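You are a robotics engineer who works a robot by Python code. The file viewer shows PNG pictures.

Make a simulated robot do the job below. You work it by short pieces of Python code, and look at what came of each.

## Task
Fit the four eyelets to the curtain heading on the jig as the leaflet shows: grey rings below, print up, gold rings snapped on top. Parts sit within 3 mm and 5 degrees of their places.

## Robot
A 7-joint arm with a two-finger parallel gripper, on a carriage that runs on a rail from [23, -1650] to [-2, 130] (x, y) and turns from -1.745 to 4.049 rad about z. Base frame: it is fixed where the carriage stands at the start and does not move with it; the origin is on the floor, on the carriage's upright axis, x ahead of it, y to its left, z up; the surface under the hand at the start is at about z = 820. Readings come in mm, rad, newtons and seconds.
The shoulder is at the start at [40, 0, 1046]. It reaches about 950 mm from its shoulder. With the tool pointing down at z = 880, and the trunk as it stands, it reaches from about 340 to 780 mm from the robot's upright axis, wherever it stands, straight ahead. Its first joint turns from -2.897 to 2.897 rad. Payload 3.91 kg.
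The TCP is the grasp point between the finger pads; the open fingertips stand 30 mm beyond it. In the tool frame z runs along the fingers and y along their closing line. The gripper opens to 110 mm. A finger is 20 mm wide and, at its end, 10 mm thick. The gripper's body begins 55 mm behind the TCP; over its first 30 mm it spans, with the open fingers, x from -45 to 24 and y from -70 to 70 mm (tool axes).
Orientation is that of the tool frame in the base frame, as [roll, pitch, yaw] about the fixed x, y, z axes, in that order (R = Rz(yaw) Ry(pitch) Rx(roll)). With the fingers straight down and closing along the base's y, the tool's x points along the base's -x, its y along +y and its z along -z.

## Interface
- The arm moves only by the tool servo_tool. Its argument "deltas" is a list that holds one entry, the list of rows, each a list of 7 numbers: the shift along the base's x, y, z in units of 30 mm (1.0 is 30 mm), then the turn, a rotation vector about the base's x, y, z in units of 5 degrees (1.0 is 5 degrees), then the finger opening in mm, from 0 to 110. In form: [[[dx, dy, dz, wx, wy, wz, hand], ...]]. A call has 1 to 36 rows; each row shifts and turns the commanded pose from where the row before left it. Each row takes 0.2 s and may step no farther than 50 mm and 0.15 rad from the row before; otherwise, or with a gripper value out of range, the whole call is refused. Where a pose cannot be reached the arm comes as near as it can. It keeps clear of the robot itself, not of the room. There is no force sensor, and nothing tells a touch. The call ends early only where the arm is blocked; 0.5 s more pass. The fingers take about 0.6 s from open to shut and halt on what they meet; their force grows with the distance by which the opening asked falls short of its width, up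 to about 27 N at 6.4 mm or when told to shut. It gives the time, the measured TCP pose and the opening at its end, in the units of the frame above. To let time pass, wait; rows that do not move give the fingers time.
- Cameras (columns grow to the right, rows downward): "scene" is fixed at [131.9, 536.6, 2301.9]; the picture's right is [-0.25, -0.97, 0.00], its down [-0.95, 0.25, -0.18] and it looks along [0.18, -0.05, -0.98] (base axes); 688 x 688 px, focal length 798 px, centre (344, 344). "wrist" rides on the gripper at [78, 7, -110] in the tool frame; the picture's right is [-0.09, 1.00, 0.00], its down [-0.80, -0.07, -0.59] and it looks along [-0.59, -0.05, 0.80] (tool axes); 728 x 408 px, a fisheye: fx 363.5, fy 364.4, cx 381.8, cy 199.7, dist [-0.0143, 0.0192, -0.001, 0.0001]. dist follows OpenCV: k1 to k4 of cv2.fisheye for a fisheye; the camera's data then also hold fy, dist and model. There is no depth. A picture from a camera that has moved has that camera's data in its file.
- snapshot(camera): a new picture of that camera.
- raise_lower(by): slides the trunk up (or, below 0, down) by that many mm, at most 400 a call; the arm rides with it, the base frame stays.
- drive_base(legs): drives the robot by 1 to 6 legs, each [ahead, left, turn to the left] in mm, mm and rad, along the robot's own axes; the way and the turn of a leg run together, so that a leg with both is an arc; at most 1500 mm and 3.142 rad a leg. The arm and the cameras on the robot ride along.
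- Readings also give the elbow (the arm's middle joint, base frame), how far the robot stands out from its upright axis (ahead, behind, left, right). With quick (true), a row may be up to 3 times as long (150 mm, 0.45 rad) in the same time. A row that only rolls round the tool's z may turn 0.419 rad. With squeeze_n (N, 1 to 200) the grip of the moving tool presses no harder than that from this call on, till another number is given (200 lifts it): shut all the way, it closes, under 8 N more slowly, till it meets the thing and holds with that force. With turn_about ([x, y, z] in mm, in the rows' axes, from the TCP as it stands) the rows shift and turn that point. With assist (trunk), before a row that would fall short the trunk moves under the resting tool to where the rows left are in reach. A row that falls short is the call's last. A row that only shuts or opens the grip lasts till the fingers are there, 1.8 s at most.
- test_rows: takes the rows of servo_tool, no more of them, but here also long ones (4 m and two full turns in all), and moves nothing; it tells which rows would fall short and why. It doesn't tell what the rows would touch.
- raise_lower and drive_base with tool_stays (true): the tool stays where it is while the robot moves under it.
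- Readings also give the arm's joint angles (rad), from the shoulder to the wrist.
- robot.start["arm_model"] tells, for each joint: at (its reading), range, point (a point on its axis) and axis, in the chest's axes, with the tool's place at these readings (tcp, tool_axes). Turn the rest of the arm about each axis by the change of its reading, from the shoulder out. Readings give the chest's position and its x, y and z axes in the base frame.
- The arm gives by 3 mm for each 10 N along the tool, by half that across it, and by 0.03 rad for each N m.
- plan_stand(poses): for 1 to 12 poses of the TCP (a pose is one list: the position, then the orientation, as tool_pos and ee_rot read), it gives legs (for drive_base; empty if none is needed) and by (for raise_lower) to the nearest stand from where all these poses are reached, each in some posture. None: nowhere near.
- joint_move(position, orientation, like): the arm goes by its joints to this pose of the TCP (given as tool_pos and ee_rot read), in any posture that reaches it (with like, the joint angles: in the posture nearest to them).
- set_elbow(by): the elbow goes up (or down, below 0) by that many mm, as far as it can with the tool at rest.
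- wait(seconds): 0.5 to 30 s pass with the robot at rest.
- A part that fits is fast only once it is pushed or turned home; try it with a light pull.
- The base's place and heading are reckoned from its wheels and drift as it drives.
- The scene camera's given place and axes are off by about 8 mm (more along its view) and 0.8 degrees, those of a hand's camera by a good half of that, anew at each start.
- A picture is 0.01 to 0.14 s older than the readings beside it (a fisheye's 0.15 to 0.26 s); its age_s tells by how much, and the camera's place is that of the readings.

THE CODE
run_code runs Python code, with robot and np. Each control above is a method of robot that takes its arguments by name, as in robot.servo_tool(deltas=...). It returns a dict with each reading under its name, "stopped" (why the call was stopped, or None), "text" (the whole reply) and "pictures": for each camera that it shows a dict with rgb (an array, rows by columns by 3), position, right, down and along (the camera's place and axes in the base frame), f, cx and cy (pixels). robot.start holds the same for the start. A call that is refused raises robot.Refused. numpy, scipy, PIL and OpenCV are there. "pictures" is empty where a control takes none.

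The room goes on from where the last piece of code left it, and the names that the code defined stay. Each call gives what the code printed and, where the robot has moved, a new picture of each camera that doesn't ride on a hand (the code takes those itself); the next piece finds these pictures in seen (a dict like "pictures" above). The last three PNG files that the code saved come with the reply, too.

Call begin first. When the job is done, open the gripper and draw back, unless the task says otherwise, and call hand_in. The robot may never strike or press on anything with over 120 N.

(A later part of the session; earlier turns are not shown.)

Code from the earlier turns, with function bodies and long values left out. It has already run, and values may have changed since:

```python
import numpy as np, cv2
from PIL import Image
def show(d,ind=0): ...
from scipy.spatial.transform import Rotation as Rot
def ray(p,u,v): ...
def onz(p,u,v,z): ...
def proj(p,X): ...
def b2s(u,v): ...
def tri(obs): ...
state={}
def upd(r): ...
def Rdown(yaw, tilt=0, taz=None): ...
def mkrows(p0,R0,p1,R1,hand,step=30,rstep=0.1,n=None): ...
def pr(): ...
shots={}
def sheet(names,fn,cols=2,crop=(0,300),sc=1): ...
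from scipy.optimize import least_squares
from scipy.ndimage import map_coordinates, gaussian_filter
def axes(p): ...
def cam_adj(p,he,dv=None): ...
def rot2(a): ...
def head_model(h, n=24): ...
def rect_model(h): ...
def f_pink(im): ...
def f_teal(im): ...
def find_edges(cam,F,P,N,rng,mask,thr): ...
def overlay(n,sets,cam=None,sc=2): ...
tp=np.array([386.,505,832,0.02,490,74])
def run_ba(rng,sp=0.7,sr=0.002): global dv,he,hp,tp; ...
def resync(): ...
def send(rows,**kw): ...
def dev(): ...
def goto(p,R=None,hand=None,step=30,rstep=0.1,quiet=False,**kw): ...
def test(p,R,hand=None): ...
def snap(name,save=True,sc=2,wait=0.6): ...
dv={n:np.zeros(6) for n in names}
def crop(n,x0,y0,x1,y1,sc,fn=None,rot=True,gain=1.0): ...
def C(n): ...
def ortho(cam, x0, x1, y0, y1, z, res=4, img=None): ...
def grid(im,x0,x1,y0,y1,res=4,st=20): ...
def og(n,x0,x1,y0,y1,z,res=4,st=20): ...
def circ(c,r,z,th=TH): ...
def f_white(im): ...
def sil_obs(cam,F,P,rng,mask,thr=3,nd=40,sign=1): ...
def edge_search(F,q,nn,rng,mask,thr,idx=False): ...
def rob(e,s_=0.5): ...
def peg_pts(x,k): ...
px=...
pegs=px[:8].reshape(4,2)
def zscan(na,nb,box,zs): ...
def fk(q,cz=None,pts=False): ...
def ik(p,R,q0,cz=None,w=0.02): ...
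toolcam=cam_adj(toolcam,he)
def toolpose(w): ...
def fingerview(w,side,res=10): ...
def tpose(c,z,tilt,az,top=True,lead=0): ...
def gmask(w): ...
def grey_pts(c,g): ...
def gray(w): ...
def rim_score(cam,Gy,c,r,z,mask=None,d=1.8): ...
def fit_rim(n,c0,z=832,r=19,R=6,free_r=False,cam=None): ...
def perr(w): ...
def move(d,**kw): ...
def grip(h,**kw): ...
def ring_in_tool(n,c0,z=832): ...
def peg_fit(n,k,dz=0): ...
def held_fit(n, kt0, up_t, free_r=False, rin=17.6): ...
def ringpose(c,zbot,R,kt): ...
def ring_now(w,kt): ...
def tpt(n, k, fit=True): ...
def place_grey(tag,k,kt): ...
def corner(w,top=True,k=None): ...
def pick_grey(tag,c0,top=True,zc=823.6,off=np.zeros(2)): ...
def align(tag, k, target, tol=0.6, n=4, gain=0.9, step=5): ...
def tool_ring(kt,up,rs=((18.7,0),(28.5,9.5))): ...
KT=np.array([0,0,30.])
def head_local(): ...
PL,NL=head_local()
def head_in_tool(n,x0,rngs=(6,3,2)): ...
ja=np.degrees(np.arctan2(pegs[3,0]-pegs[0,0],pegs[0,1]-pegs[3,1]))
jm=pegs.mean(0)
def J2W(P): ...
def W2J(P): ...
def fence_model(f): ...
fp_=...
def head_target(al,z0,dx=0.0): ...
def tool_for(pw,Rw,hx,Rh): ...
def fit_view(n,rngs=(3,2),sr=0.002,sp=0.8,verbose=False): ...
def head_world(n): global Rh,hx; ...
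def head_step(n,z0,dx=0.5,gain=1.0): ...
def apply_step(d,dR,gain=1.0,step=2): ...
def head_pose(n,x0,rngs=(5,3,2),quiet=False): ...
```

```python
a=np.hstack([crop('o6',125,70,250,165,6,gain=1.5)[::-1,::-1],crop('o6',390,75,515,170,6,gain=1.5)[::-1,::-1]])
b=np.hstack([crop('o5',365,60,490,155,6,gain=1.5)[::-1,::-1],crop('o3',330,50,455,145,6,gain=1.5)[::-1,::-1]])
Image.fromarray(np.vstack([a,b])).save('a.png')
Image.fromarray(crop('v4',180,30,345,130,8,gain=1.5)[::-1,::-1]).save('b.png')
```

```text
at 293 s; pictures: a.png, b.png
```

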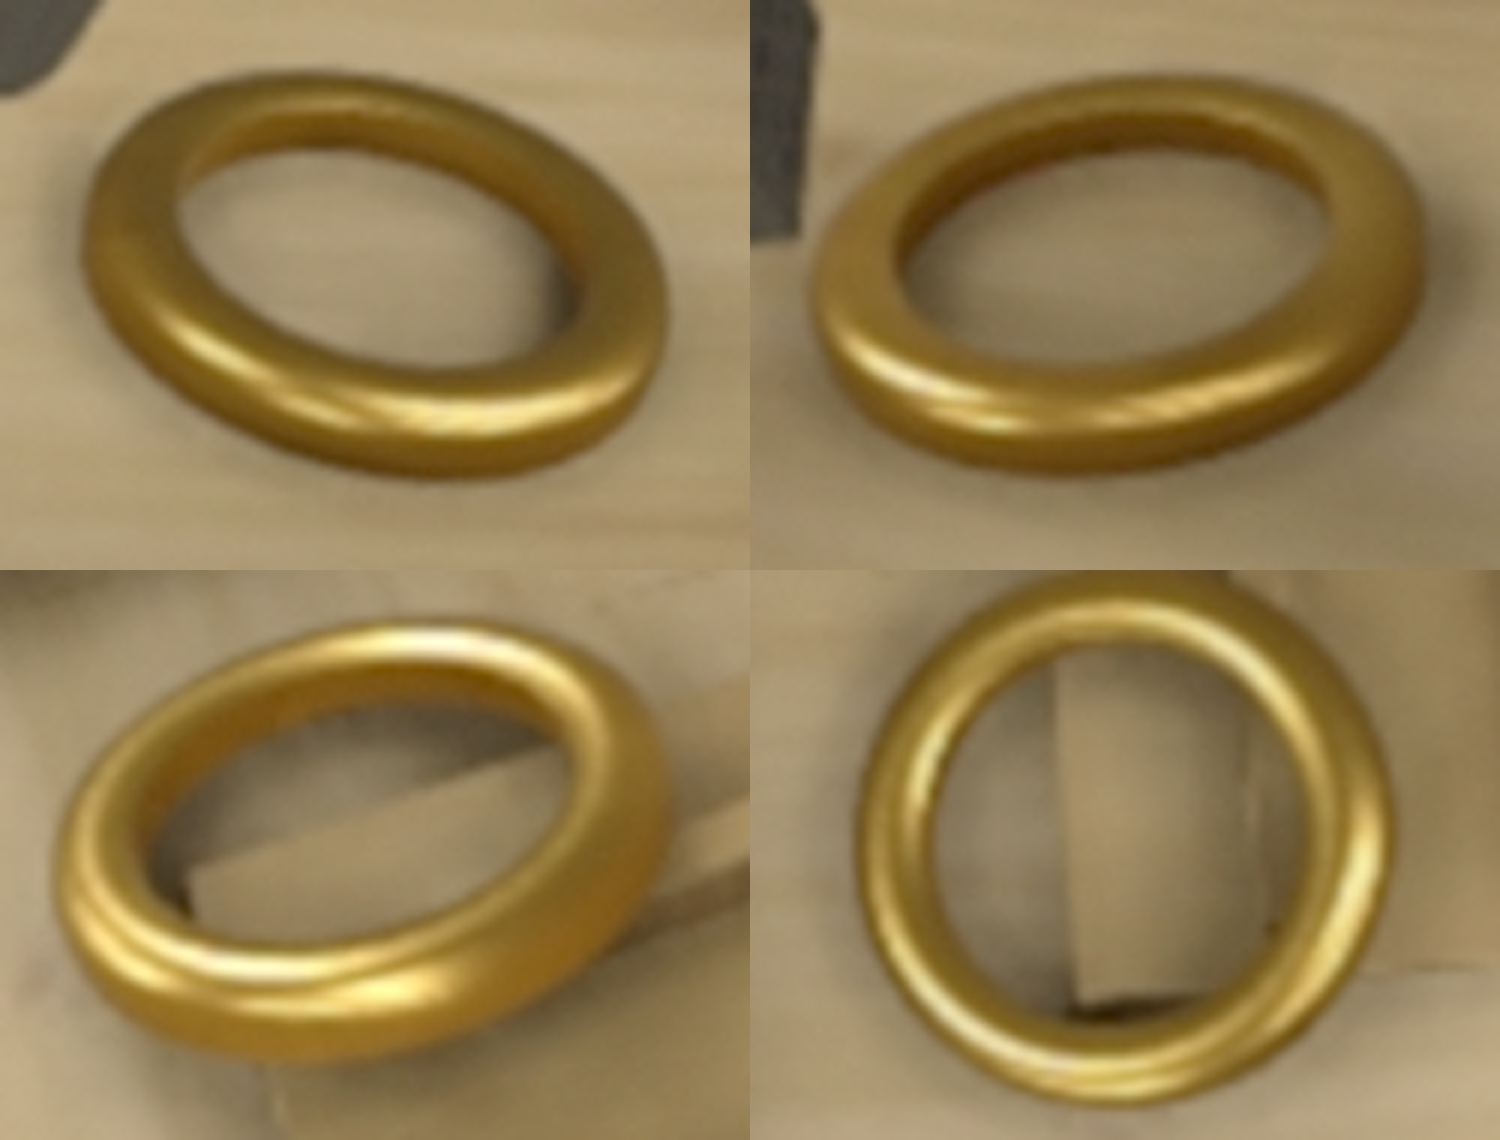

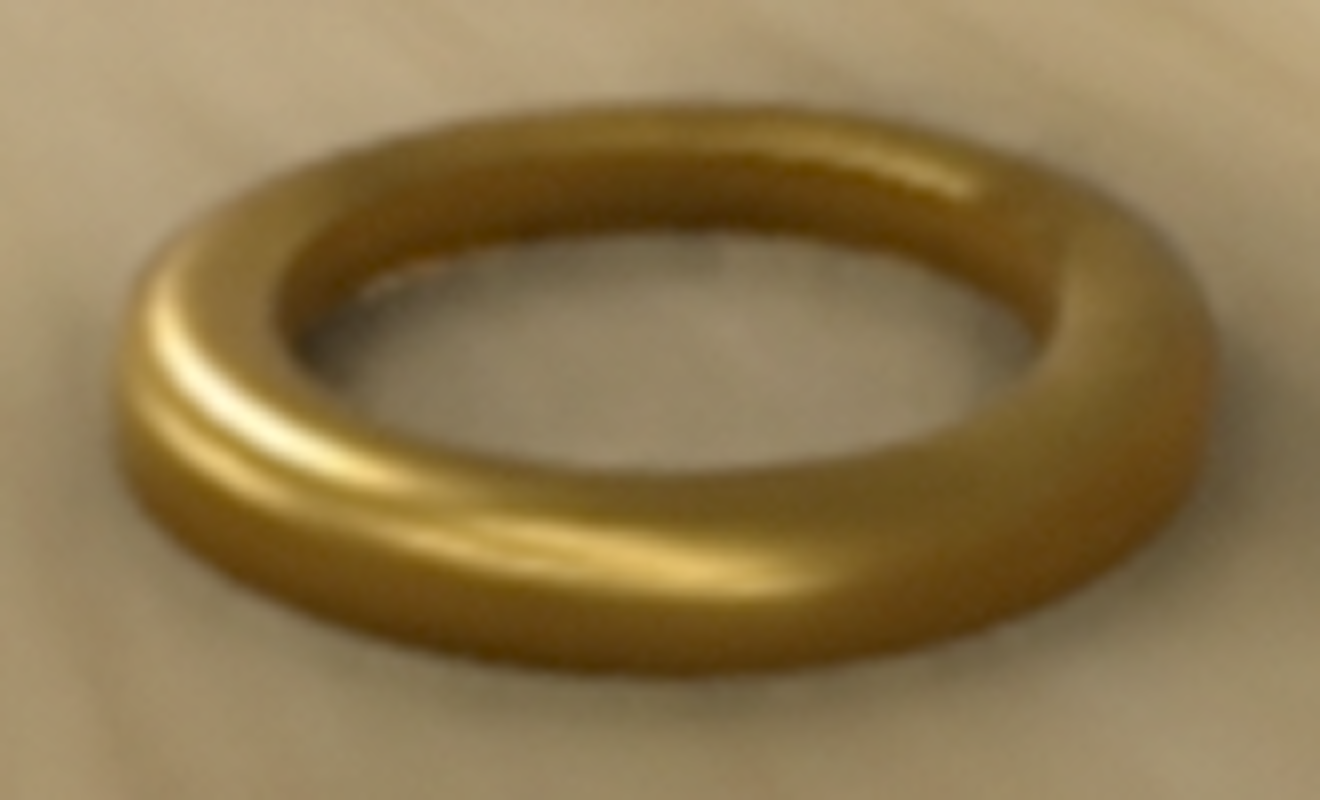

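```python
def f_gold(im):
    im=gaussian_filter(im.astype(float),(0.5,0.5,0)); return -100*(im[...,2]+3)/(im[...,1]+6)
def gold_prof(s_):
    ro,ri,h1,h2=s_; rm=(ro+ri)/2; a=(ro-ri)/2
    return [(ro,0),(ri,0)]+[(rm+a*np.cos(t),h1+(h2-h1)*np.sin(t)) for t in np.linspace(0,np.pi,9)]
TH3=np.linspace(0,2*np.pi,90,endpoint=False)
def gold_circs(pose,s_):
    Rg=Rot.from_rotvec([pose[3],pose[4],0])
    return np.array([Rg.apply(circ((0,0),r,z,TH3))+pose[:3] for r,z in gold_prof(s_)])
AN=np.linspace(0,2*np.pi,48,endpoint=False); NN=np.c_[np.cos(AN),np.sin(AN)]
def gold_outline(cam,Cs):
    uv=proj(cam,Cs); c0=uv.mean((0,1)); d=uv-c0; an=np.arctan2(d[...,1],d[...,0]); rr=np.hypot(d[...,0],d[...,1])
    r=np.array([np.interp(AN,a,b,period=2*np.pi) for a,b in zip(an,rr)])
    out=[]
    for q,sg in((r.max(0),1),(r.min(0),-1)):
        P=c0+q[:,None]*NN; t=np.roll(P,-1,0)-np.roll(P,1,0); n=np.c_[t[:,1],-t[:,0]]; n/=np.linalg.norm(n,axis=1)[:,None]; out.append((P,sg*n))
    return np.r_[out[0][0],out[1][0]],np.r_[out[0][1],out[1][1]]
gs=np.array([28.5,20,4,8.])
def gold_fit(vs,pose,free=(0,1),shape=False,rngs=(6,3,2),cams=None,masks=None):
    global gs
    pose=np.array(pose,float); cams=cams or {n:C(n) for n in vs}; F={n:f_gold(shots[n]['rgb']) for n in vs}; free=list(free); s_=gs.copy()
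    for rng in rngs:
        ob=[(n,*edge_search(F[n],*gold_outline(cams[n],gold_circs(pose,s_)),rng,gmask(shots[n]) if masks is None else masks[n],2.5,idx=True)) for n in vs]
        def un(x):
            p=pose.copy(); p[free]=x[:len(free)]; return p,(x[len(free):] if shape else s_)
        def res(x):
            Cs=gold_circs(*un(x)); return np.concatenate([rob(((gold_outline(cams[n],Cs)[0][i]-uv)*nn).sum(1)) for n,i,uv,nn in ob])
        sc=np.array([1,1,1,.03,.03])[free]
        sol=least_squares(res,np.r_[pose[free],s_] if shape else pose[free],x_scale=np.r_[sc,1,1,1,1] if shape else sc); pose,s_=un(sol.x)
    print('   gold',pose[:3],np.degrees(pose[3:]),s_ if shape else '',[len(o[1]) for o in ob],'rms %.2f'%np.sqrt(np.mean(sol.fun**2)))
    if shape: return pose,s_
    return pose
for n in['o%d'%i for i in range(1,7)]: dv.pop(n,None)
Au={1:[*onz(C('o2'),430,142,824)[:2],820,0,0],4:[*onz(C('o1'),425,132,824)[:2],820,0,0],2:[*onz(C('o2'),253,68,824)[:2],820,0,0],3:[*onz(C('o3'),393,99,832)[:2],828,0,0]}
print(Au)
Au[1],s1=gold_fit(['o2','o6','o4','o5'],Au[1],(0,1,2),True)
Au[4],s4=gold_fit(['o1','o2','o6','o4'],Au[4],(0,1,2),True)
gs=(s1+s4)/2
Au[2]=gold_fit(['o1','o2','o5'],Au[2],(0,1,2,3,4))
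Au[3]=gold_fit(['o3','o5','o4','c10','c9','all4'],Au[3]+np.array([0,0,0,-0.25,0]),(0,1,2,3,4),rngs=(8,5,3,2))
def gov(n,pose,cam=None,sc=5,half=60):
    cam=cam or C(n); P,_=gold_outline(cam,gold_circs(pose,gs)); im=cv2.resize(shots[n]['rgb'],None,fx=sc,fy=sc,interpolation=cv2.INTER_CUBIC)
    for u,v in P: cv2.circle(im,(int(round((u+.5)*sc-.5)),int(round((v+.5)*sc-.5))),1,(0,255,0),-1)
    c=(P.mean(0)*sc).astype(int); h=half*sc; im=np.pad(im,((h,h),(h,h),(0,0))); return im[c[1]:c[1]+2*h,c[0]:c[0]+2*h]
Image.fromarray(np.hstack([gov('o6',Au[4],sc=4),gov('o5',Au[3],sc=4),gov('o3',Au[3],sc=4)])).save('a.png')
```

```text
{1: [np.float64(663.6914597997824), np.float64(132.50871163483896), 820, 0, 0], 4: [np.float64(639.4160357657969), np.float64(279.13093287040016), 820, 0, 0], 2: [np.float64(594.5515650099625), np.float64(13.695094618496512), 820, 0, 0], 3: [np.float64(422.0983653263627), np.float64(203.5257910692048), 828, 0, 0]}
   gold [665.79 132.46 821.58] [0. 0.] [28.37 20.49  4.08  4.48] [96, 93, 47, 96] rms 0.82
   gold [642.05 279.07 821.84] [0. 0.] [28.5  20.11  0.    6.21] [96, 67, 48, 79] rms 0.88
   gold [595.09  11.93 819.09] [0.57 1.38]  [78, 74, 10] rms 0.95
   gold [423.66 204.57 828.93] [-17.82  -1.11]  [77, 61, 45, 67, 62, 65] rms 0.91
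at 293 s; pictures: a.png
```

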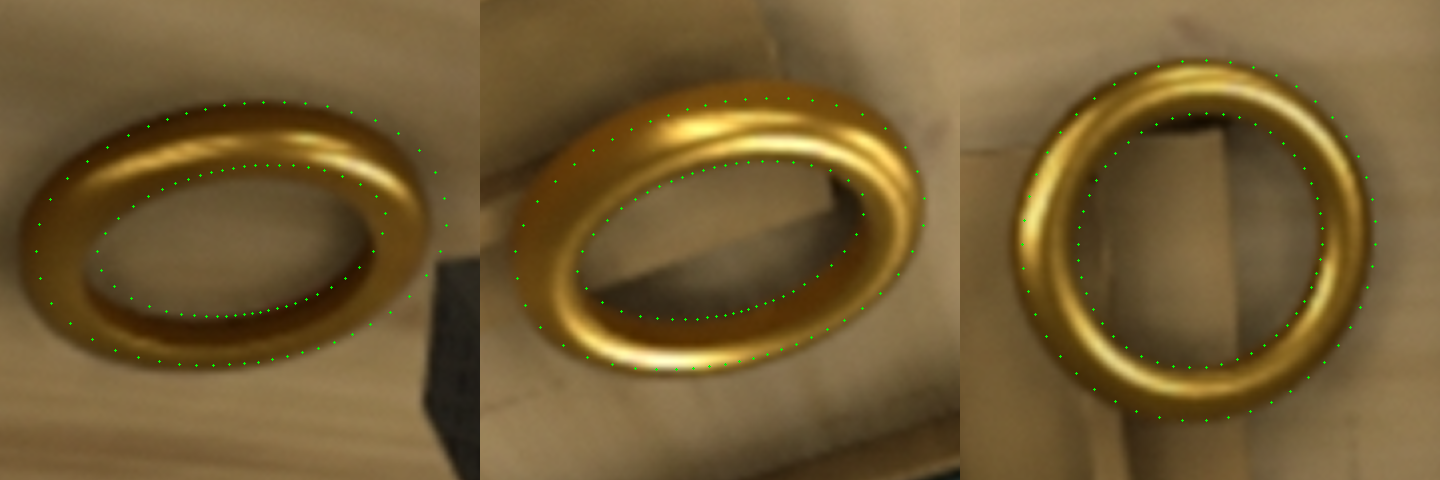

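```python
gs=np.array([28.5,20.3,4,7.5]); S=[]
for n,k in[('o6',1),('o6',4),('v4',1),('v3',1),('o2',1),('o1',4)]:
    p0=np.array([*Au[k][:2],820,0,0]); p0=gold_fit([n],p0,rngs=(8,4)); p1,s1=gold_fit([n],p0,(0,1),True,rngs=(3,2)); S.append(s1)
gs=np.median(S[:4],0); print(gs)
p4=gold_fit(['o6'],[*Au[4][:2],820,0,0])
for k in(1,2,4): Au[k]=gold_fit(['o2'] if k!=4 else['o1'],[*Au[k][:2],820,0,0])
Au[3]=gold_fit(['o3','o5','o4','c10','c9','all4'],Au[3],(0,1,2,3,4),rngs=(5,3,2))
Image.fromarray(np.hstack([gov('o6',p4,sc=4),gov('o5',Au[3],sc=4),gov('o3',Au[3],sc=4)])).save('a.png')
Image.fromarray(np.hstack([og('o3',370,490,140,280,z,5,10) for z in(822,832)])).save('b.png')
```

```text
gold [666.86 131.44 820.  ] [0. 0.]  [96] rms 1.19
   gold [667.3  131.25 820.  ] [0. 0.] [28.65 19.62  2.56  6.29] [86] rms 0.75
   gold [644.77 277.9  820.  ] [0. 0.]  [94] rms 1.16
   gold [645.06 277.98 820.  ] [0. 0.] [28.56 19.42  2.79  6.45] [70] rms 0.40
   gold [667.65 130.69 820.  ] [0. 0.]  [89] rms 1.29
   gold [667.43 130.57 820.  ] [0. 0.] [28.3  21.17  5.43  6.89] [68] rms 0.36
   gold [664.48 132.65 820.  ] [0. 0.]  [93] rms 1.22
   gold [665.22 134.29 820.  ] [0. 0.] [28.58 19.85  1.9   4.75] [82] rms 0.53
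   gold [666.32 132.71 820.  ] [0. 0.]  [96] rms 0.90
   gold [667.29 132.98 820.  ] [0. 0.] [28.99 20.31  0.38  4.83] [96] rms 0.65
   gold [642.09 279.29 820.  ] [0. 0.]  [96] rms 0.85
   gold [642.7 279.4 820. ] [0. 0.] [28.7  20.07  0.33  5.04] [96] rms 0.57
[28.57 19.73  2.67  6.37]
   gold [645.22 278.07 820.  ] [0. 0.]  [71] rms 0.54
   gold [666.33 132.71 820.  ] [0. 0.]  [75] rms 0.62
   gold [594.87  11.86 820.  ] [0. 0.]  [83] rms 0.78
   gold [641.97 279.24 820.  ] [0. 0.]  [90] rms 0.88
   gold [423.45 203.9  829.26] [-15.75  -1.56]  [88, 79, 27, 80, 67, 71] rms 0.92
at 293 s; pictures: a.png, b.png
```

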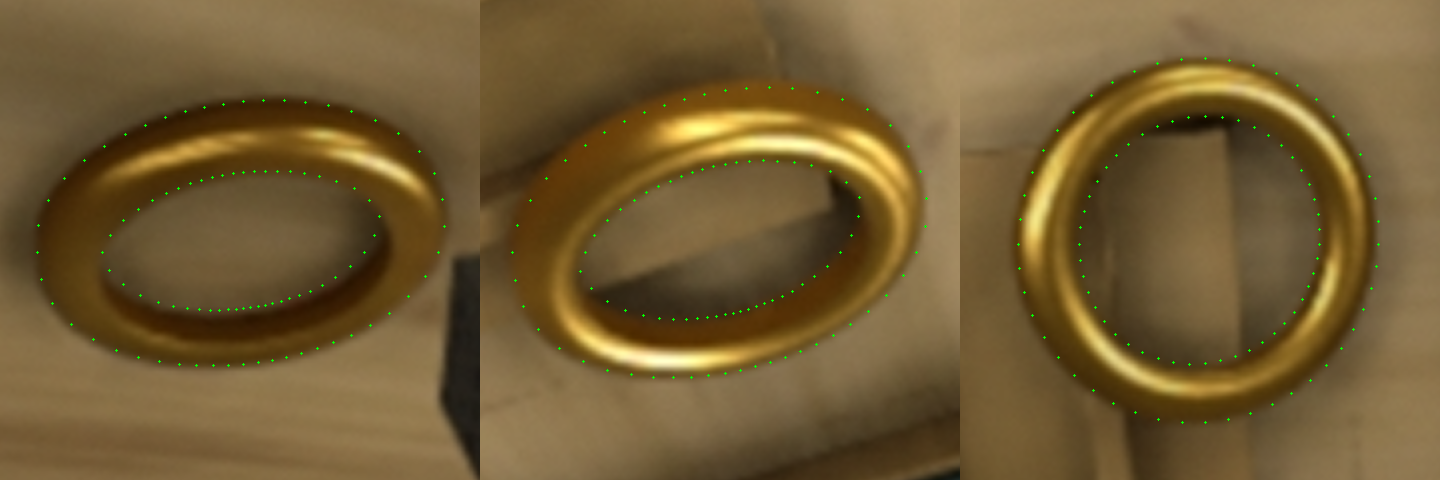

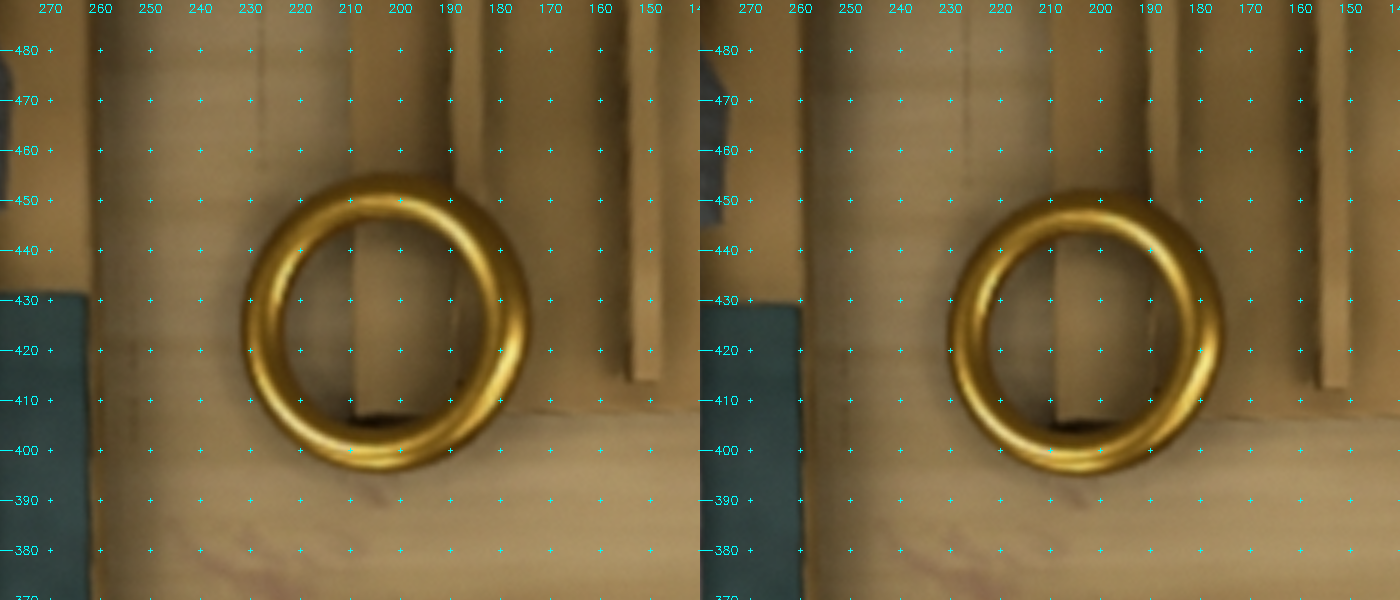

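```python
gs=np.array([28.5,20.0,3,6.5])
def raw(n,k): dv.pop(n,None); return tpt(n,k,False)
def gold_z(n,pose):
    return gold_fit([n],pose,(0,1,2),rngs=(4,2))
def pick_gold(tag,c0,yaw=0.8,zt=821.3):
    R=Rdown(yaw); goto([*c0[:2],900],R,hand=78,quiet=True); goto([*c0[:2],868],R,step=12,quiet=True)
    snap(tag+'a',False); g=gold_fit([tag+'a'],[*c0[:2],820,0,0]); k=raw(tag+'a',KT); print(k)
    move([*(g[:2]-k[:2]),826-k[2]],step=5,quiet=True)
    snap(tag+'b',False); g=gold_fit([tag+'b'],g); k=raw(tag+'b',KT); print(k); gz=gold_z(tag+'b',g)
    move([*(0.7*(g[:2]-k[:2])),zt-k[2]],step=2.5,quiet=True)
    snap(tag+'c',False); g=gold_fit([tag+'c'],g); k=raw(tag+'c',KT); print(k,dev()); gz=gold_z(tag+'c',g)
    return g
goto([620,250,920],Rdown(0.8),quiet=True)
g=pick_gold('a4',Au[4])
Image.fromarray(crop('a4c',230,60,560,270,4,gain=1.3)).save('a.png')
```

```text
gold [644.17 279.75 820.  ] [0. 0.]  [69] rms 0.55
[642.91 279.54 835.24]
   gold [643.39 279.28 820.  ] [0. 0.]  [70] rms 0.59
[642.63 280.2  827.15]
   gold [643.17 279.32 820.54] [0. 0.]  [78] rms 0.72
   gold [643.85 279.49 820.  ] [0. 0.]  [68] rms 0.65
[643.89 280.18 821.17] (array([ 0.33,  2.1 , -1.81]), array([-2.65,  3.96,  0.64]))
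   gold [643.53 279.54 820.74] [0. 0.]  [76] rms 0.75
at 300 s; pictures: scene, a.png
```

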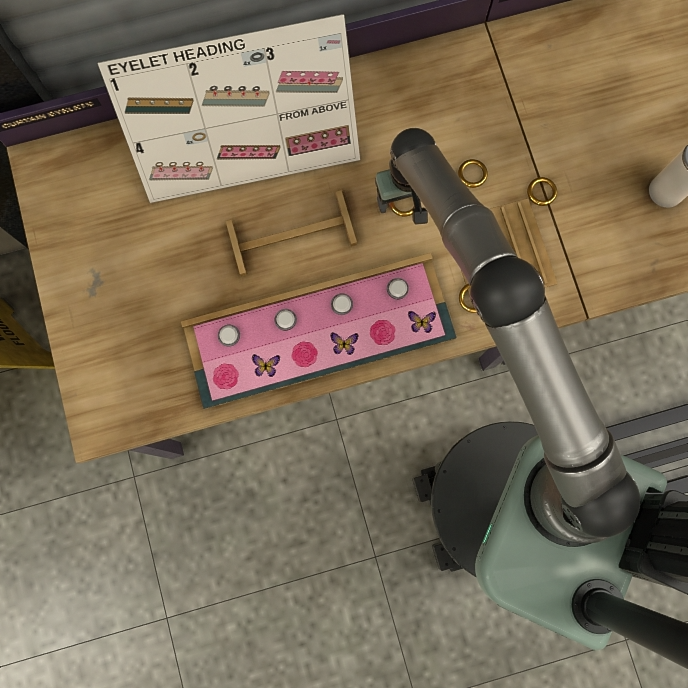

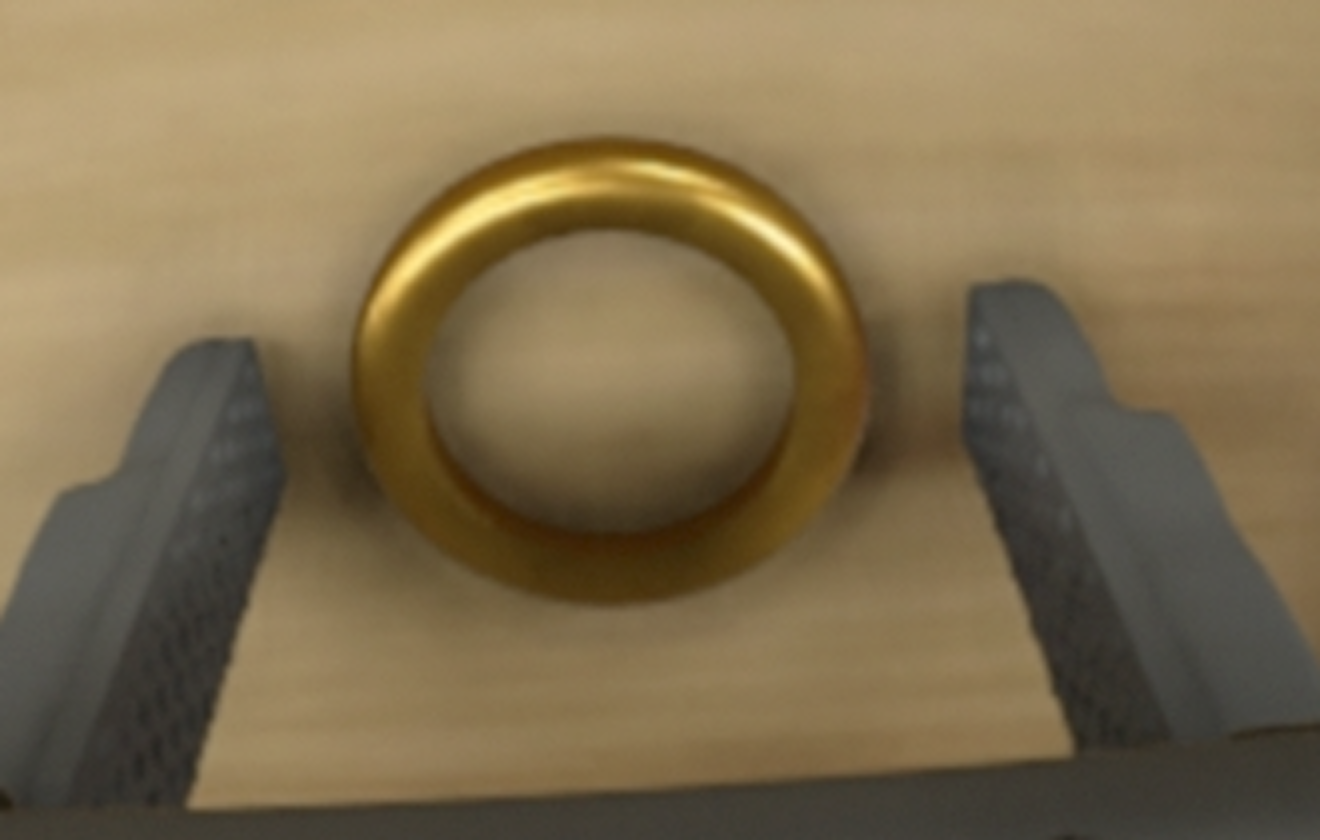

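```python
FL=Rot.from_matrix(np.diag([-1.,1,-1]))
flipcam=dict(toolcam); flipcam['position']=FL.apply(toolcam['position']); flipcam['right'],flipcam['down'],flipcam['along']=FL.apply(axes(toolcam).T)
def gold_held(n,p0=(0,0,-31,0,0),free=(0,1)):
    # pose in the flipped tool frame (z up)
    m=np.zeros((408,728),np.uint8); g=shots[n]['gap']/2
    for s_ in(-1,1):
        P=np.array([[x,s_*(g+y),z] for x in(-9,9) for y,z in[(3,29),(12,29),(15,-5),(22,-8),(26,-55),(3,-55)]])
        cv2.fillConvexPoly(m,cv2.convexHull(np.round(proj(toolcam,P)).astype(np.int32)),1)
    return gold_fit([n],p0,free,cams={n:flipcam},masks={n:m>0},rngs=(4,2))
grip(0,squeeze_n=20); snap('a4d',False); gh0=gold_held('a4d')
move([0,0,12],step=5,quiet=True); move([0,0,45],step=15); snap('a4e',False); gh=gold_held('a4e'); gold_held('a4e',gh,(0,1,2,4)); gold_held('a4d',gh,(0,1,2,4))
Image.fromarray(np.hstack([gov('a4d',gh0,flipcam,5,75),gov('a4e',gh,flipcam,5,75)])).save('a.png')
```

```text
gap 55.6 dev [ 0.23  2.   -2.41] [-2.65  3.96  0.64]
   gold [  0.04  -0.18 -31.  ] [0. 0.]  [67] rms 0.74
t 304.4 p [645.2 280.6 908.8] dev [ 1.43  1.8  -1.11] [-2.65  3.96  2.64] gap 55.6 q [ 0.56  0.85 -0.22  1.28  0.19  1.03  0.06] cz 1045.3
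   gold [  0.03  -0.04 -31.  ] [0. 0.]  [65] rms 0.67
   gold [ -0.15  -0.05 -30.46] [ 0.   -0.45]  [68] rms 0.62
   gold [ -0.56  -0.11 -29.66] [0.  0.2]  [73] rms 0.66
at 305 s; pictures: scene, a.png
```

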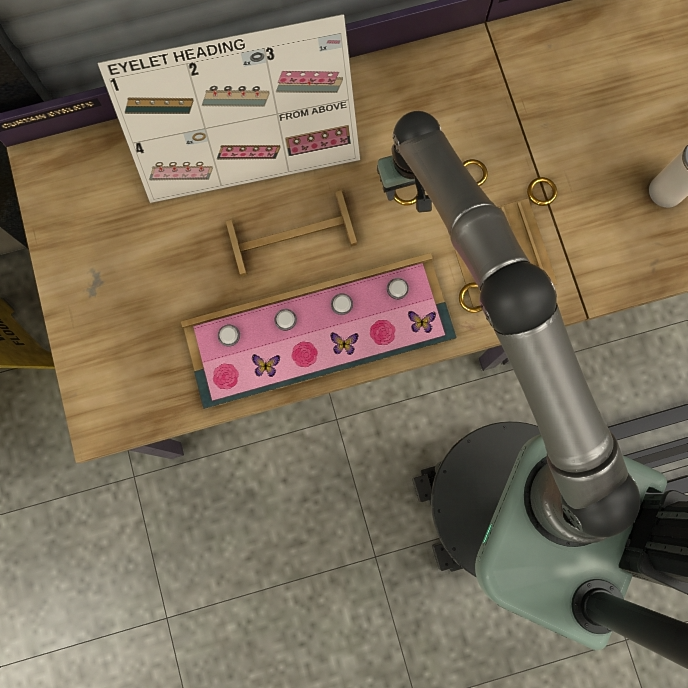

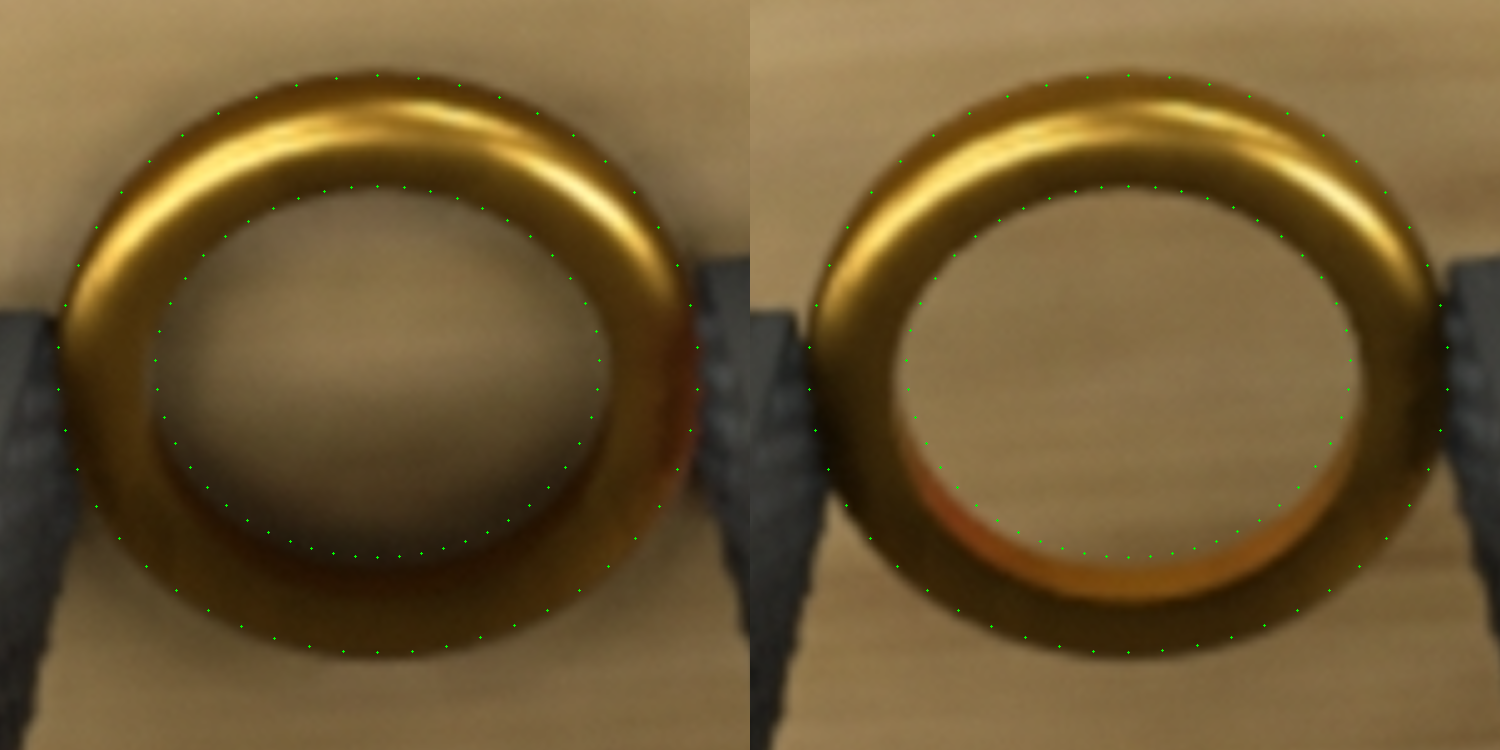

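```python
gs=np.array([28.6,20.9,4,7.3])
gh,s1=gold_fit(['a4e'],gh,(0,1),True,cams={'a4e':flipcam},masks={'a4e':None},rngs=(3,2)); gs=s1
KG=FL.apply(gh[:3]); print(KG)
use_pegs=True
goto([*pegs[0],910],Rdown(0.8)); goto([*pegs[0],888],step=10)
snap('b1a'); dv['b1a']=fit_view('b1a',verbose=True); print(tpt('b1a',KG),pegs[0])
Image.fromarray(overlay('b1a',[fence_model(fp_)[0],rect_model(tp)[0]]+[peg_pts(px,k)[120::5] for k in range(4)])).save('b1a.png')
```

```text
gold [  0.68  -0.14 -31.  ] [0. 0.] [28.93 20.73  3.02  4.11] [92] rms 0.74
[-0.68 -0.14 31.  ]
t 308.5 p [470.2 671.6 910.5] dev [0.06 0.4  0.5 ] [ 0.61 -0.99  2.63] gap 55.6 q [-0.07  0.98 -0.2   1.01  0.18  1.16  0.75] cz 1045.3
t 309.6 p [471.2 671.6 886.9] dev [ 1.06  0.4  -1.1 ] [0.58 1.01 2.63] gap 55.6 q [-0.07  1.02 -0.19  1.02  0.19  1.12  0.74] cz 1045.3
   view 55 4 [2, 23, 20, 7] [-0.42 -0.13 -0.5 ] [-0.52 -0.05  0.91] rms 0.43
[471.36 672.07 856.14] [470.14 671.2 ]
at 310 s; pictures: scene, b1a.png
```

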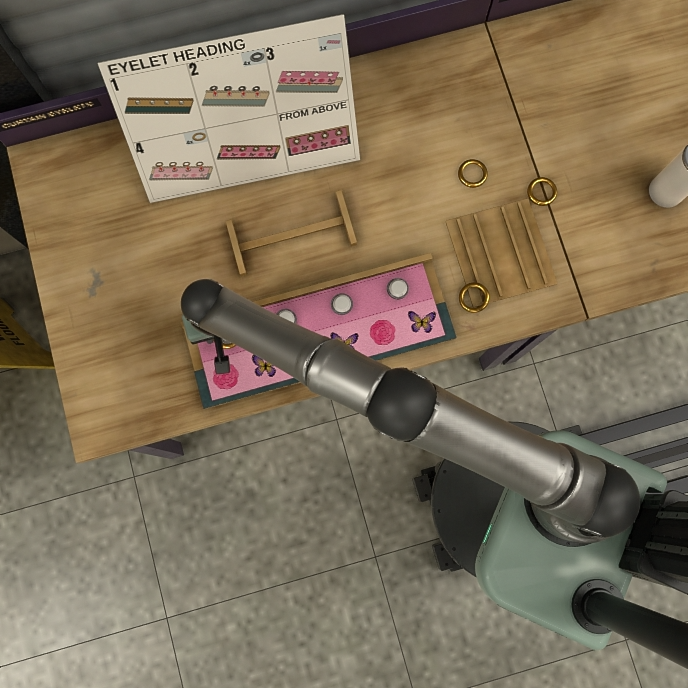

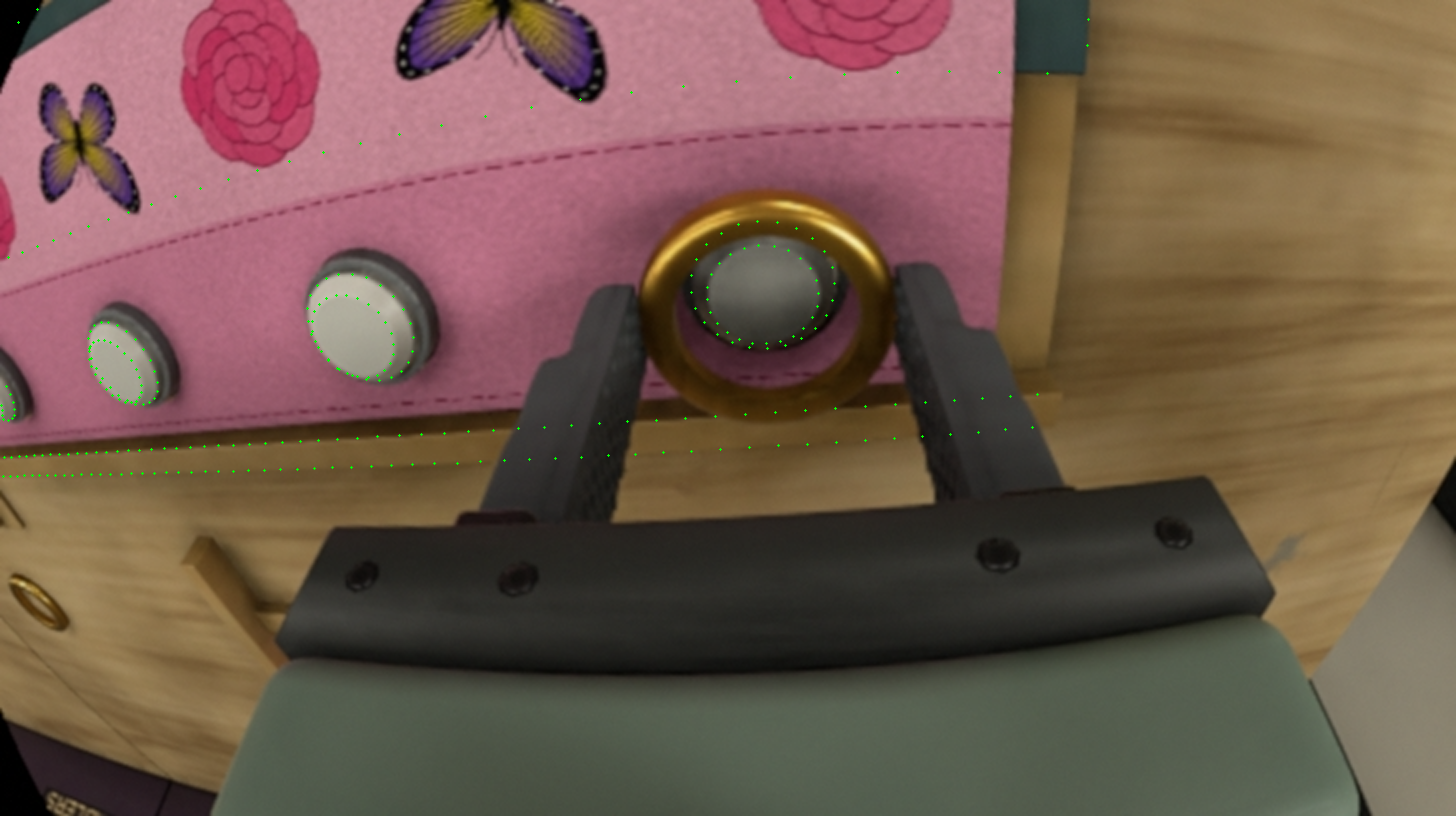

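```python
gs=np.array([28.7,20.7,3.5,6.3]); gh=gold_held('a4e'); KG=FL.apply(gh[:3]); KG[1]=0; print(KG)
e=align('b1b',KG,[*pegs[0],846.5],tol=0.45,n=5,step=4)
move([0,0,842-e[2]],step=1.5); snap('b1c',False); e=tpt('b1c',KG); print(e,e[:2]-pegs[0])
Image.fromarray(np.hstack([crop(n,300,75,470,225,4.5,gain=1.5) for n in('b1b','b1c')])).save('a.png')
```

```text
gold [  0.4   -0.14 -31.  ] [0. 0.]  [92] rms 0.87
[-0.4  0.  31. ]
  align [471.07 672.22 856.21] [-0.93 -1.02 -9.71]
  align [470.43 670.42 845.66] [-0.29  0.78  0.84]
  align [469.17 671.78 846.14] [ 0.97 -0.58  0.36]
  align [470.24 671.44 847.17] [-0.1  -0.24 -0.67]
t 315.8 p [469.  671.7 873.2] dev [-0.9   1.24 -1.12] [0.58 1.01 2.63] gap 55.6 q [-0.07  1.03 -0.19  1.03  0.19  1.1   0.74] cz 1045.3
[469.39 671.81 842.03] [-0.74  0.6 ]
at 316 s; pictures: scene, a.png
```

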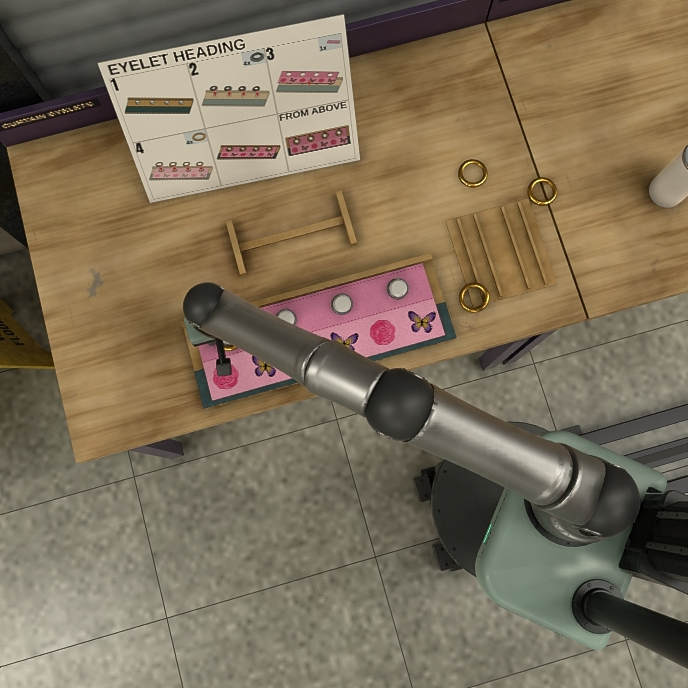

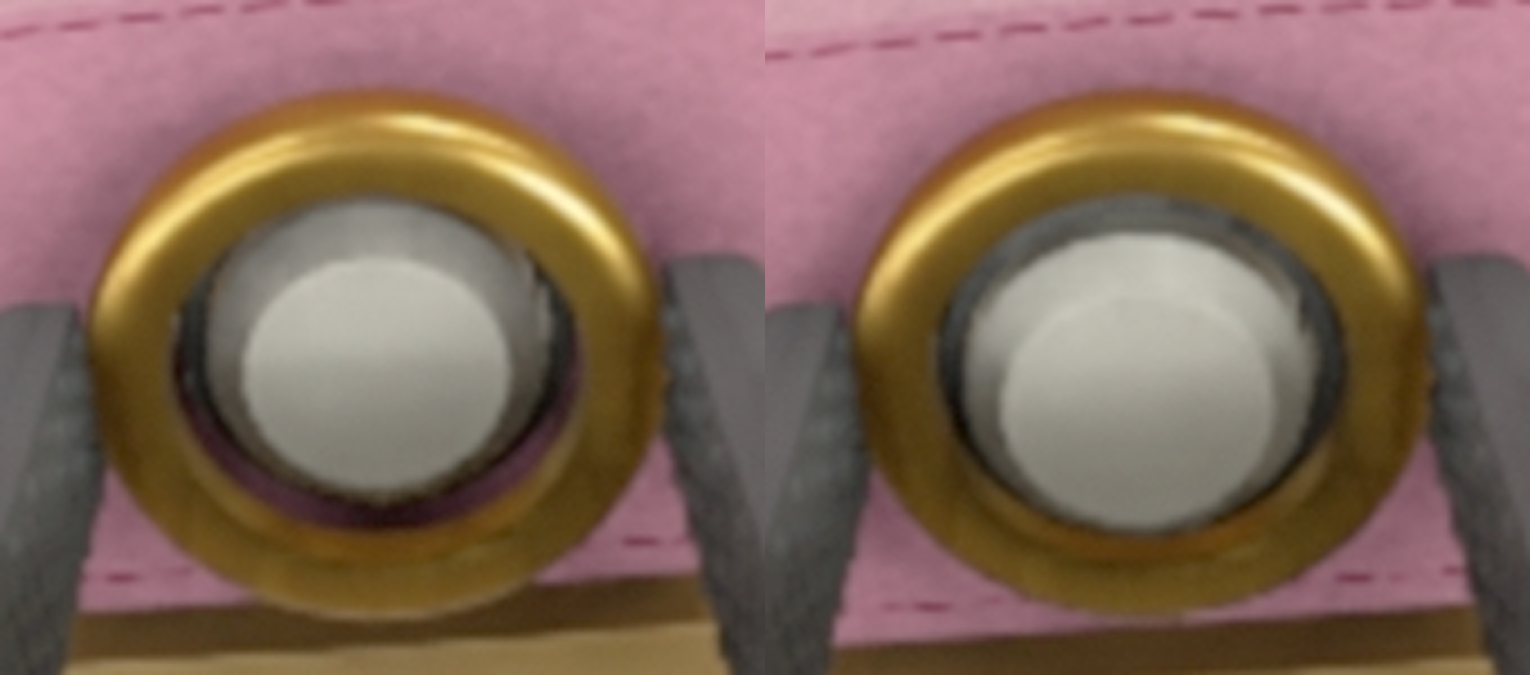

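```python
def down_log(tag,k,steps,K,held=True):
    for i,s_ in enumerate(steps):
        r=move([0,0,-s_],step=1.5,quiet=True); n=tag+str(i); snap(n,False); e=tpt(n,K)
        print('cmd',(state['cp']+state['cR'].apply(K))[2].round(2),'cam',e[2].round(2),'xy',e[:2]-pegs[k],'dev',*dev(),state['gap'])
        if held: gold_held(n,gh,(0,1,2))
        if r['stopped']: break
move([0.4,-0.3,0],quiet=True)
down_log('b1d',0,[2,2,2],KG)
Image.fromarray(np.hstack([crop('b1d%d'%i,300,75,470,225,3,gain=1.5) for i in range(3)])).save('a.png')
```

```text
cmd 841.32 cam 839.57 xy [-0.64 -0.2 ] dev [-1.5   2.24 -1.32] [0.58 1.01 2.63] 55.6
   gold [  0.37  -0.03 -31.16] [0. 0.]  [73] rms 0.94
cmd 839.32 cam 837.92 xy [-0.61 -0.19] dev [-1.3   1.74  0.08] [0.58 1.01 2.63] 55.6
   gold [  0.59  -0.06 -31.58] [0. 0.]  [68] rms 0.85
cmd 837.32 cam 838.17 xy [-0.25  0.05] dev [-1.    1.94  2.28] [-0.58 -1.01  2.63] 55.6
   gold [  0.65  -0.11 -31.62] [0. 0.]  [73] rms 0.80
at 320 s; pictures: scene, a.png
```

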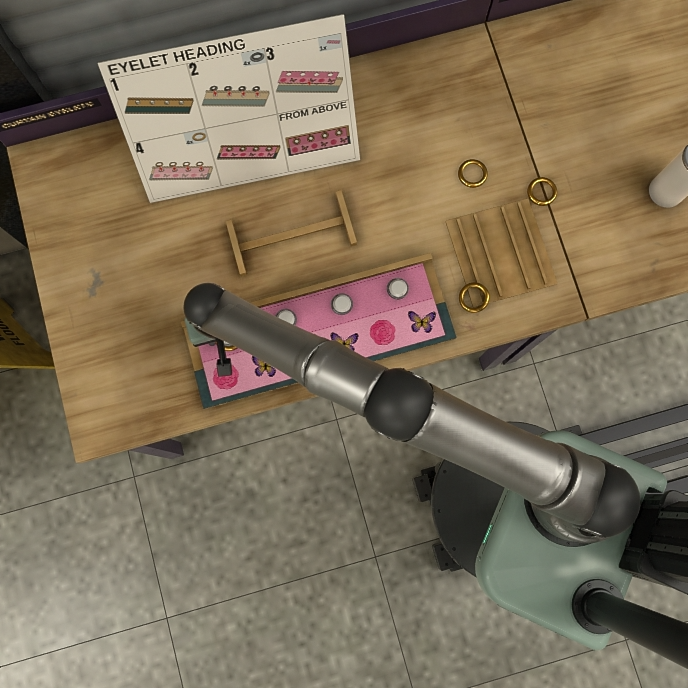

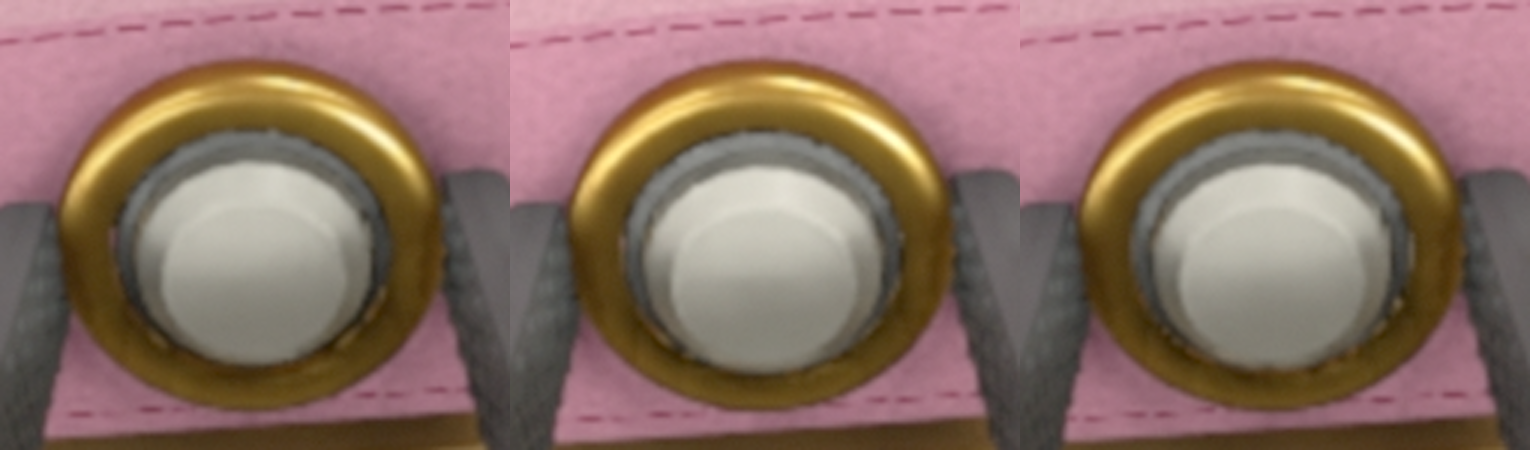

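```python
move([0,0,2],quiet=True); grip(68); move([0,0,18],step=6,quiet=True); snap('b1e',False)
dv['b1e']=fit_view('b1e',verbose=True); gA=gold_fit(['b1e'],[*pegs[0],838,0,0],(0,1,2),rngs=(3,2))
grip(41)
e=align('b1f',KT,[*pegs[0],848],tol=0.7,n=4,step=4)
down_log('b1g',0,[3,2,2,3,3,3],KT,held=False)
Image.fromarray(np.hstack([crop(n,300,75,470,225,3,gain=1.5) for n in('b1f','b1g1','b1g5')])).save('a.png')
```

```text
gap 67.5 dev [-0.2   2.24 -0.32] [-2.62  1.96  0.63]
   view 58 4 [34, 25, 20, 8] [ 0.72 -1.37  0.23] [0.02 0.11 0.3 ] rms 0.42
   gold [470.45 671.52 837.2 ] [0. 0.]  [75] rms 0.71
gap 41.6 dev [-0.7   2.64 -2.92] [-2.62  1.96  0.63]
  align [469.83 672.72 855.76] [ 0.3  -1.52 -7.76]
  align [469.95 669.46 848.47] [ 0.18  1.75 -0.47]
  align [470.38 671.35 847.38] [-0.25 -0.15  0.62]
cmd 847.08 cam 845.62 xy [ 0.36 -1.17] dev [ 1.36  0.14 -0.68] [-2.59 -0.04  0.63] 41.2
cmd 845.08 cam 845.62 xy [ 0.41 -0.99] dev [1.46 0.24 1.32] [-2.62  1.96  0.63] 41.1
cmd 843.08 cam 845.53 xy [ 0.55 -0.97] dev [1.56 0.34 3.22] [-2.62  1.96  0.63] 41.1
cmd 840.08 cam 845.52 xy [ 0.64 -0.88] dev [1.66 0.34 6.22] [-2.59 -0.04  0.63] 41.1
cmd 837.08 cam 845.51 xy [ 0.7  -0.83] dev [1.76 0.44 9.12] [-1.62  1.98  2.63] 41.2
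cmd 834.08 cam 845.39 xy [ 0.85 -0.91] dev [ 1.76  0.34 12.02] [0.59 0.01 2.63] 41.2
at 335 s; pictures: scene, a.png
```

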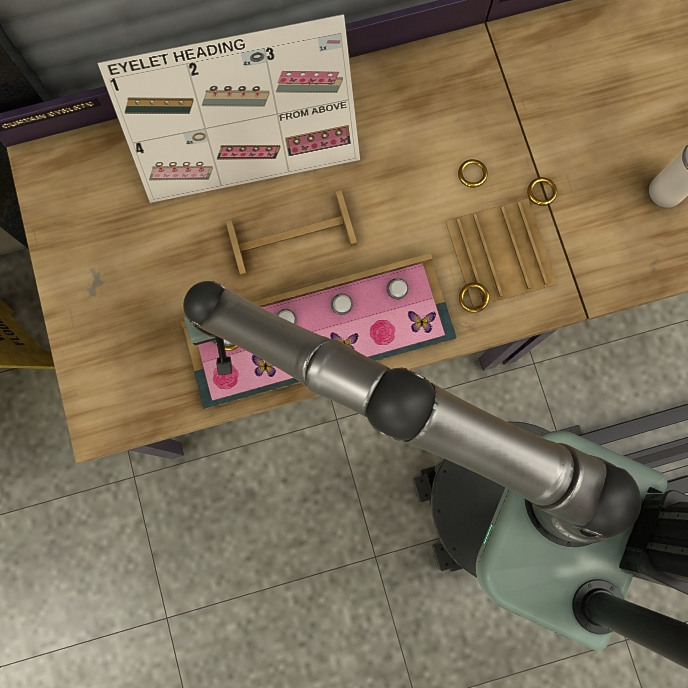

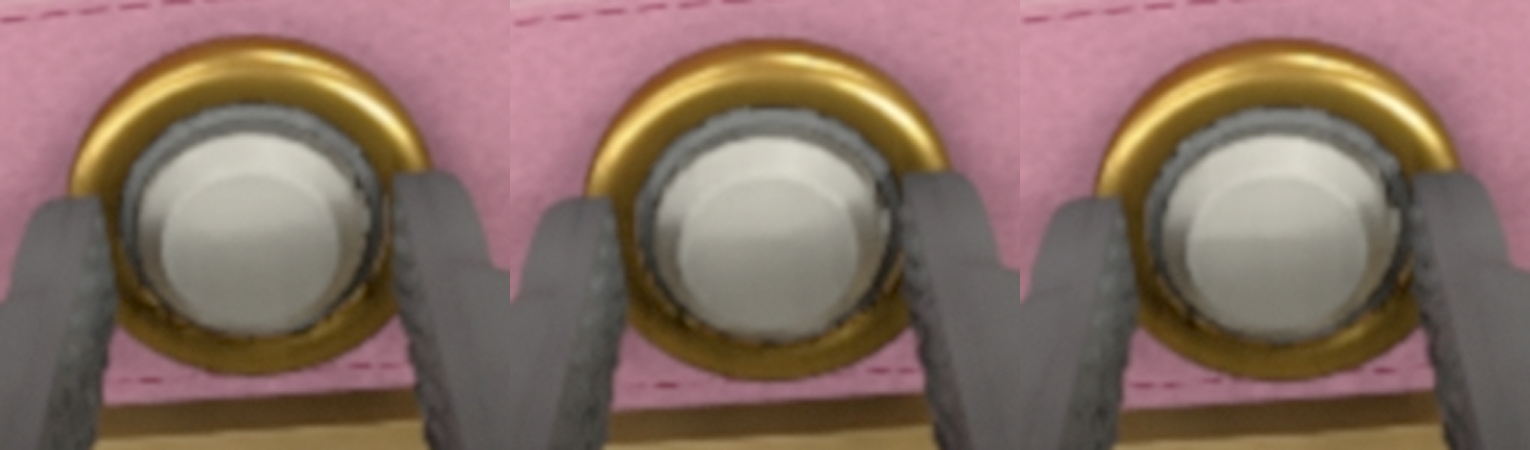

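```python
def pull_test(tag,k,lift=4.5):
    grip(68)
    align(tag+'a',KT,[*pegs[k],845],tol=0.8,n=3,step=4)
    snap(tag+'a',False); e=tpt(tag+'a',KT); move([*(0.5*(pegs[k]-e[:2])),839.7-e[2]],step=2,quiet=True)
    grip(0,squeeze_n=20); snap(tag+'b',False); print(tpt(tag+'b',KT))
    move([0,0,lift],step=1.5); snap(tag+'c',False); print(tpt(tag+'c',KT))
    Image.fromarray(np.hstack([crop(tag+n,260,50,560,250,2.55,gain=1.5) for n in'bc'])).save('a.png')
    Image.fromarray(np.hstack([crop(tag+n,310,80,460,220,5,gain=1.5) for n in'bc'])).save('b.png')
move([0,0,12],step=3,quiet=True); move([0,0,6],step=3,quiet=True)
pull_test('t1',0)
```

```text
gap 68.3 dev [ 0.16 -0.56 -1.48] [-1.62  1.98  1.63]
  align [470.93 670.31 850.51] [-0.79  0.89 -5.51]
  align [468.32 670.95 844.14] [1.82 0.25 0.86]
  align [470.64 671.27 845.06] [-0.5  -0.07 -0.06]
gap 55.8 dev [-0.23  0.29 -1.25] [-1.59 -0.02  1.63]
[470.46 671.66 840.4 ]
t 345.8 p [470.1 671.6 875.7] dev [-1.33  0.29 -0.75] [0.59 0.01 1.63] gap 55.8 q [-0.07  1.03 -0.19  1.02  0.18  1.1   0.75] cz 1046.8
[470.64 671.87 844.65]
at 346 s; pictures: scene, a.png, b.png
```

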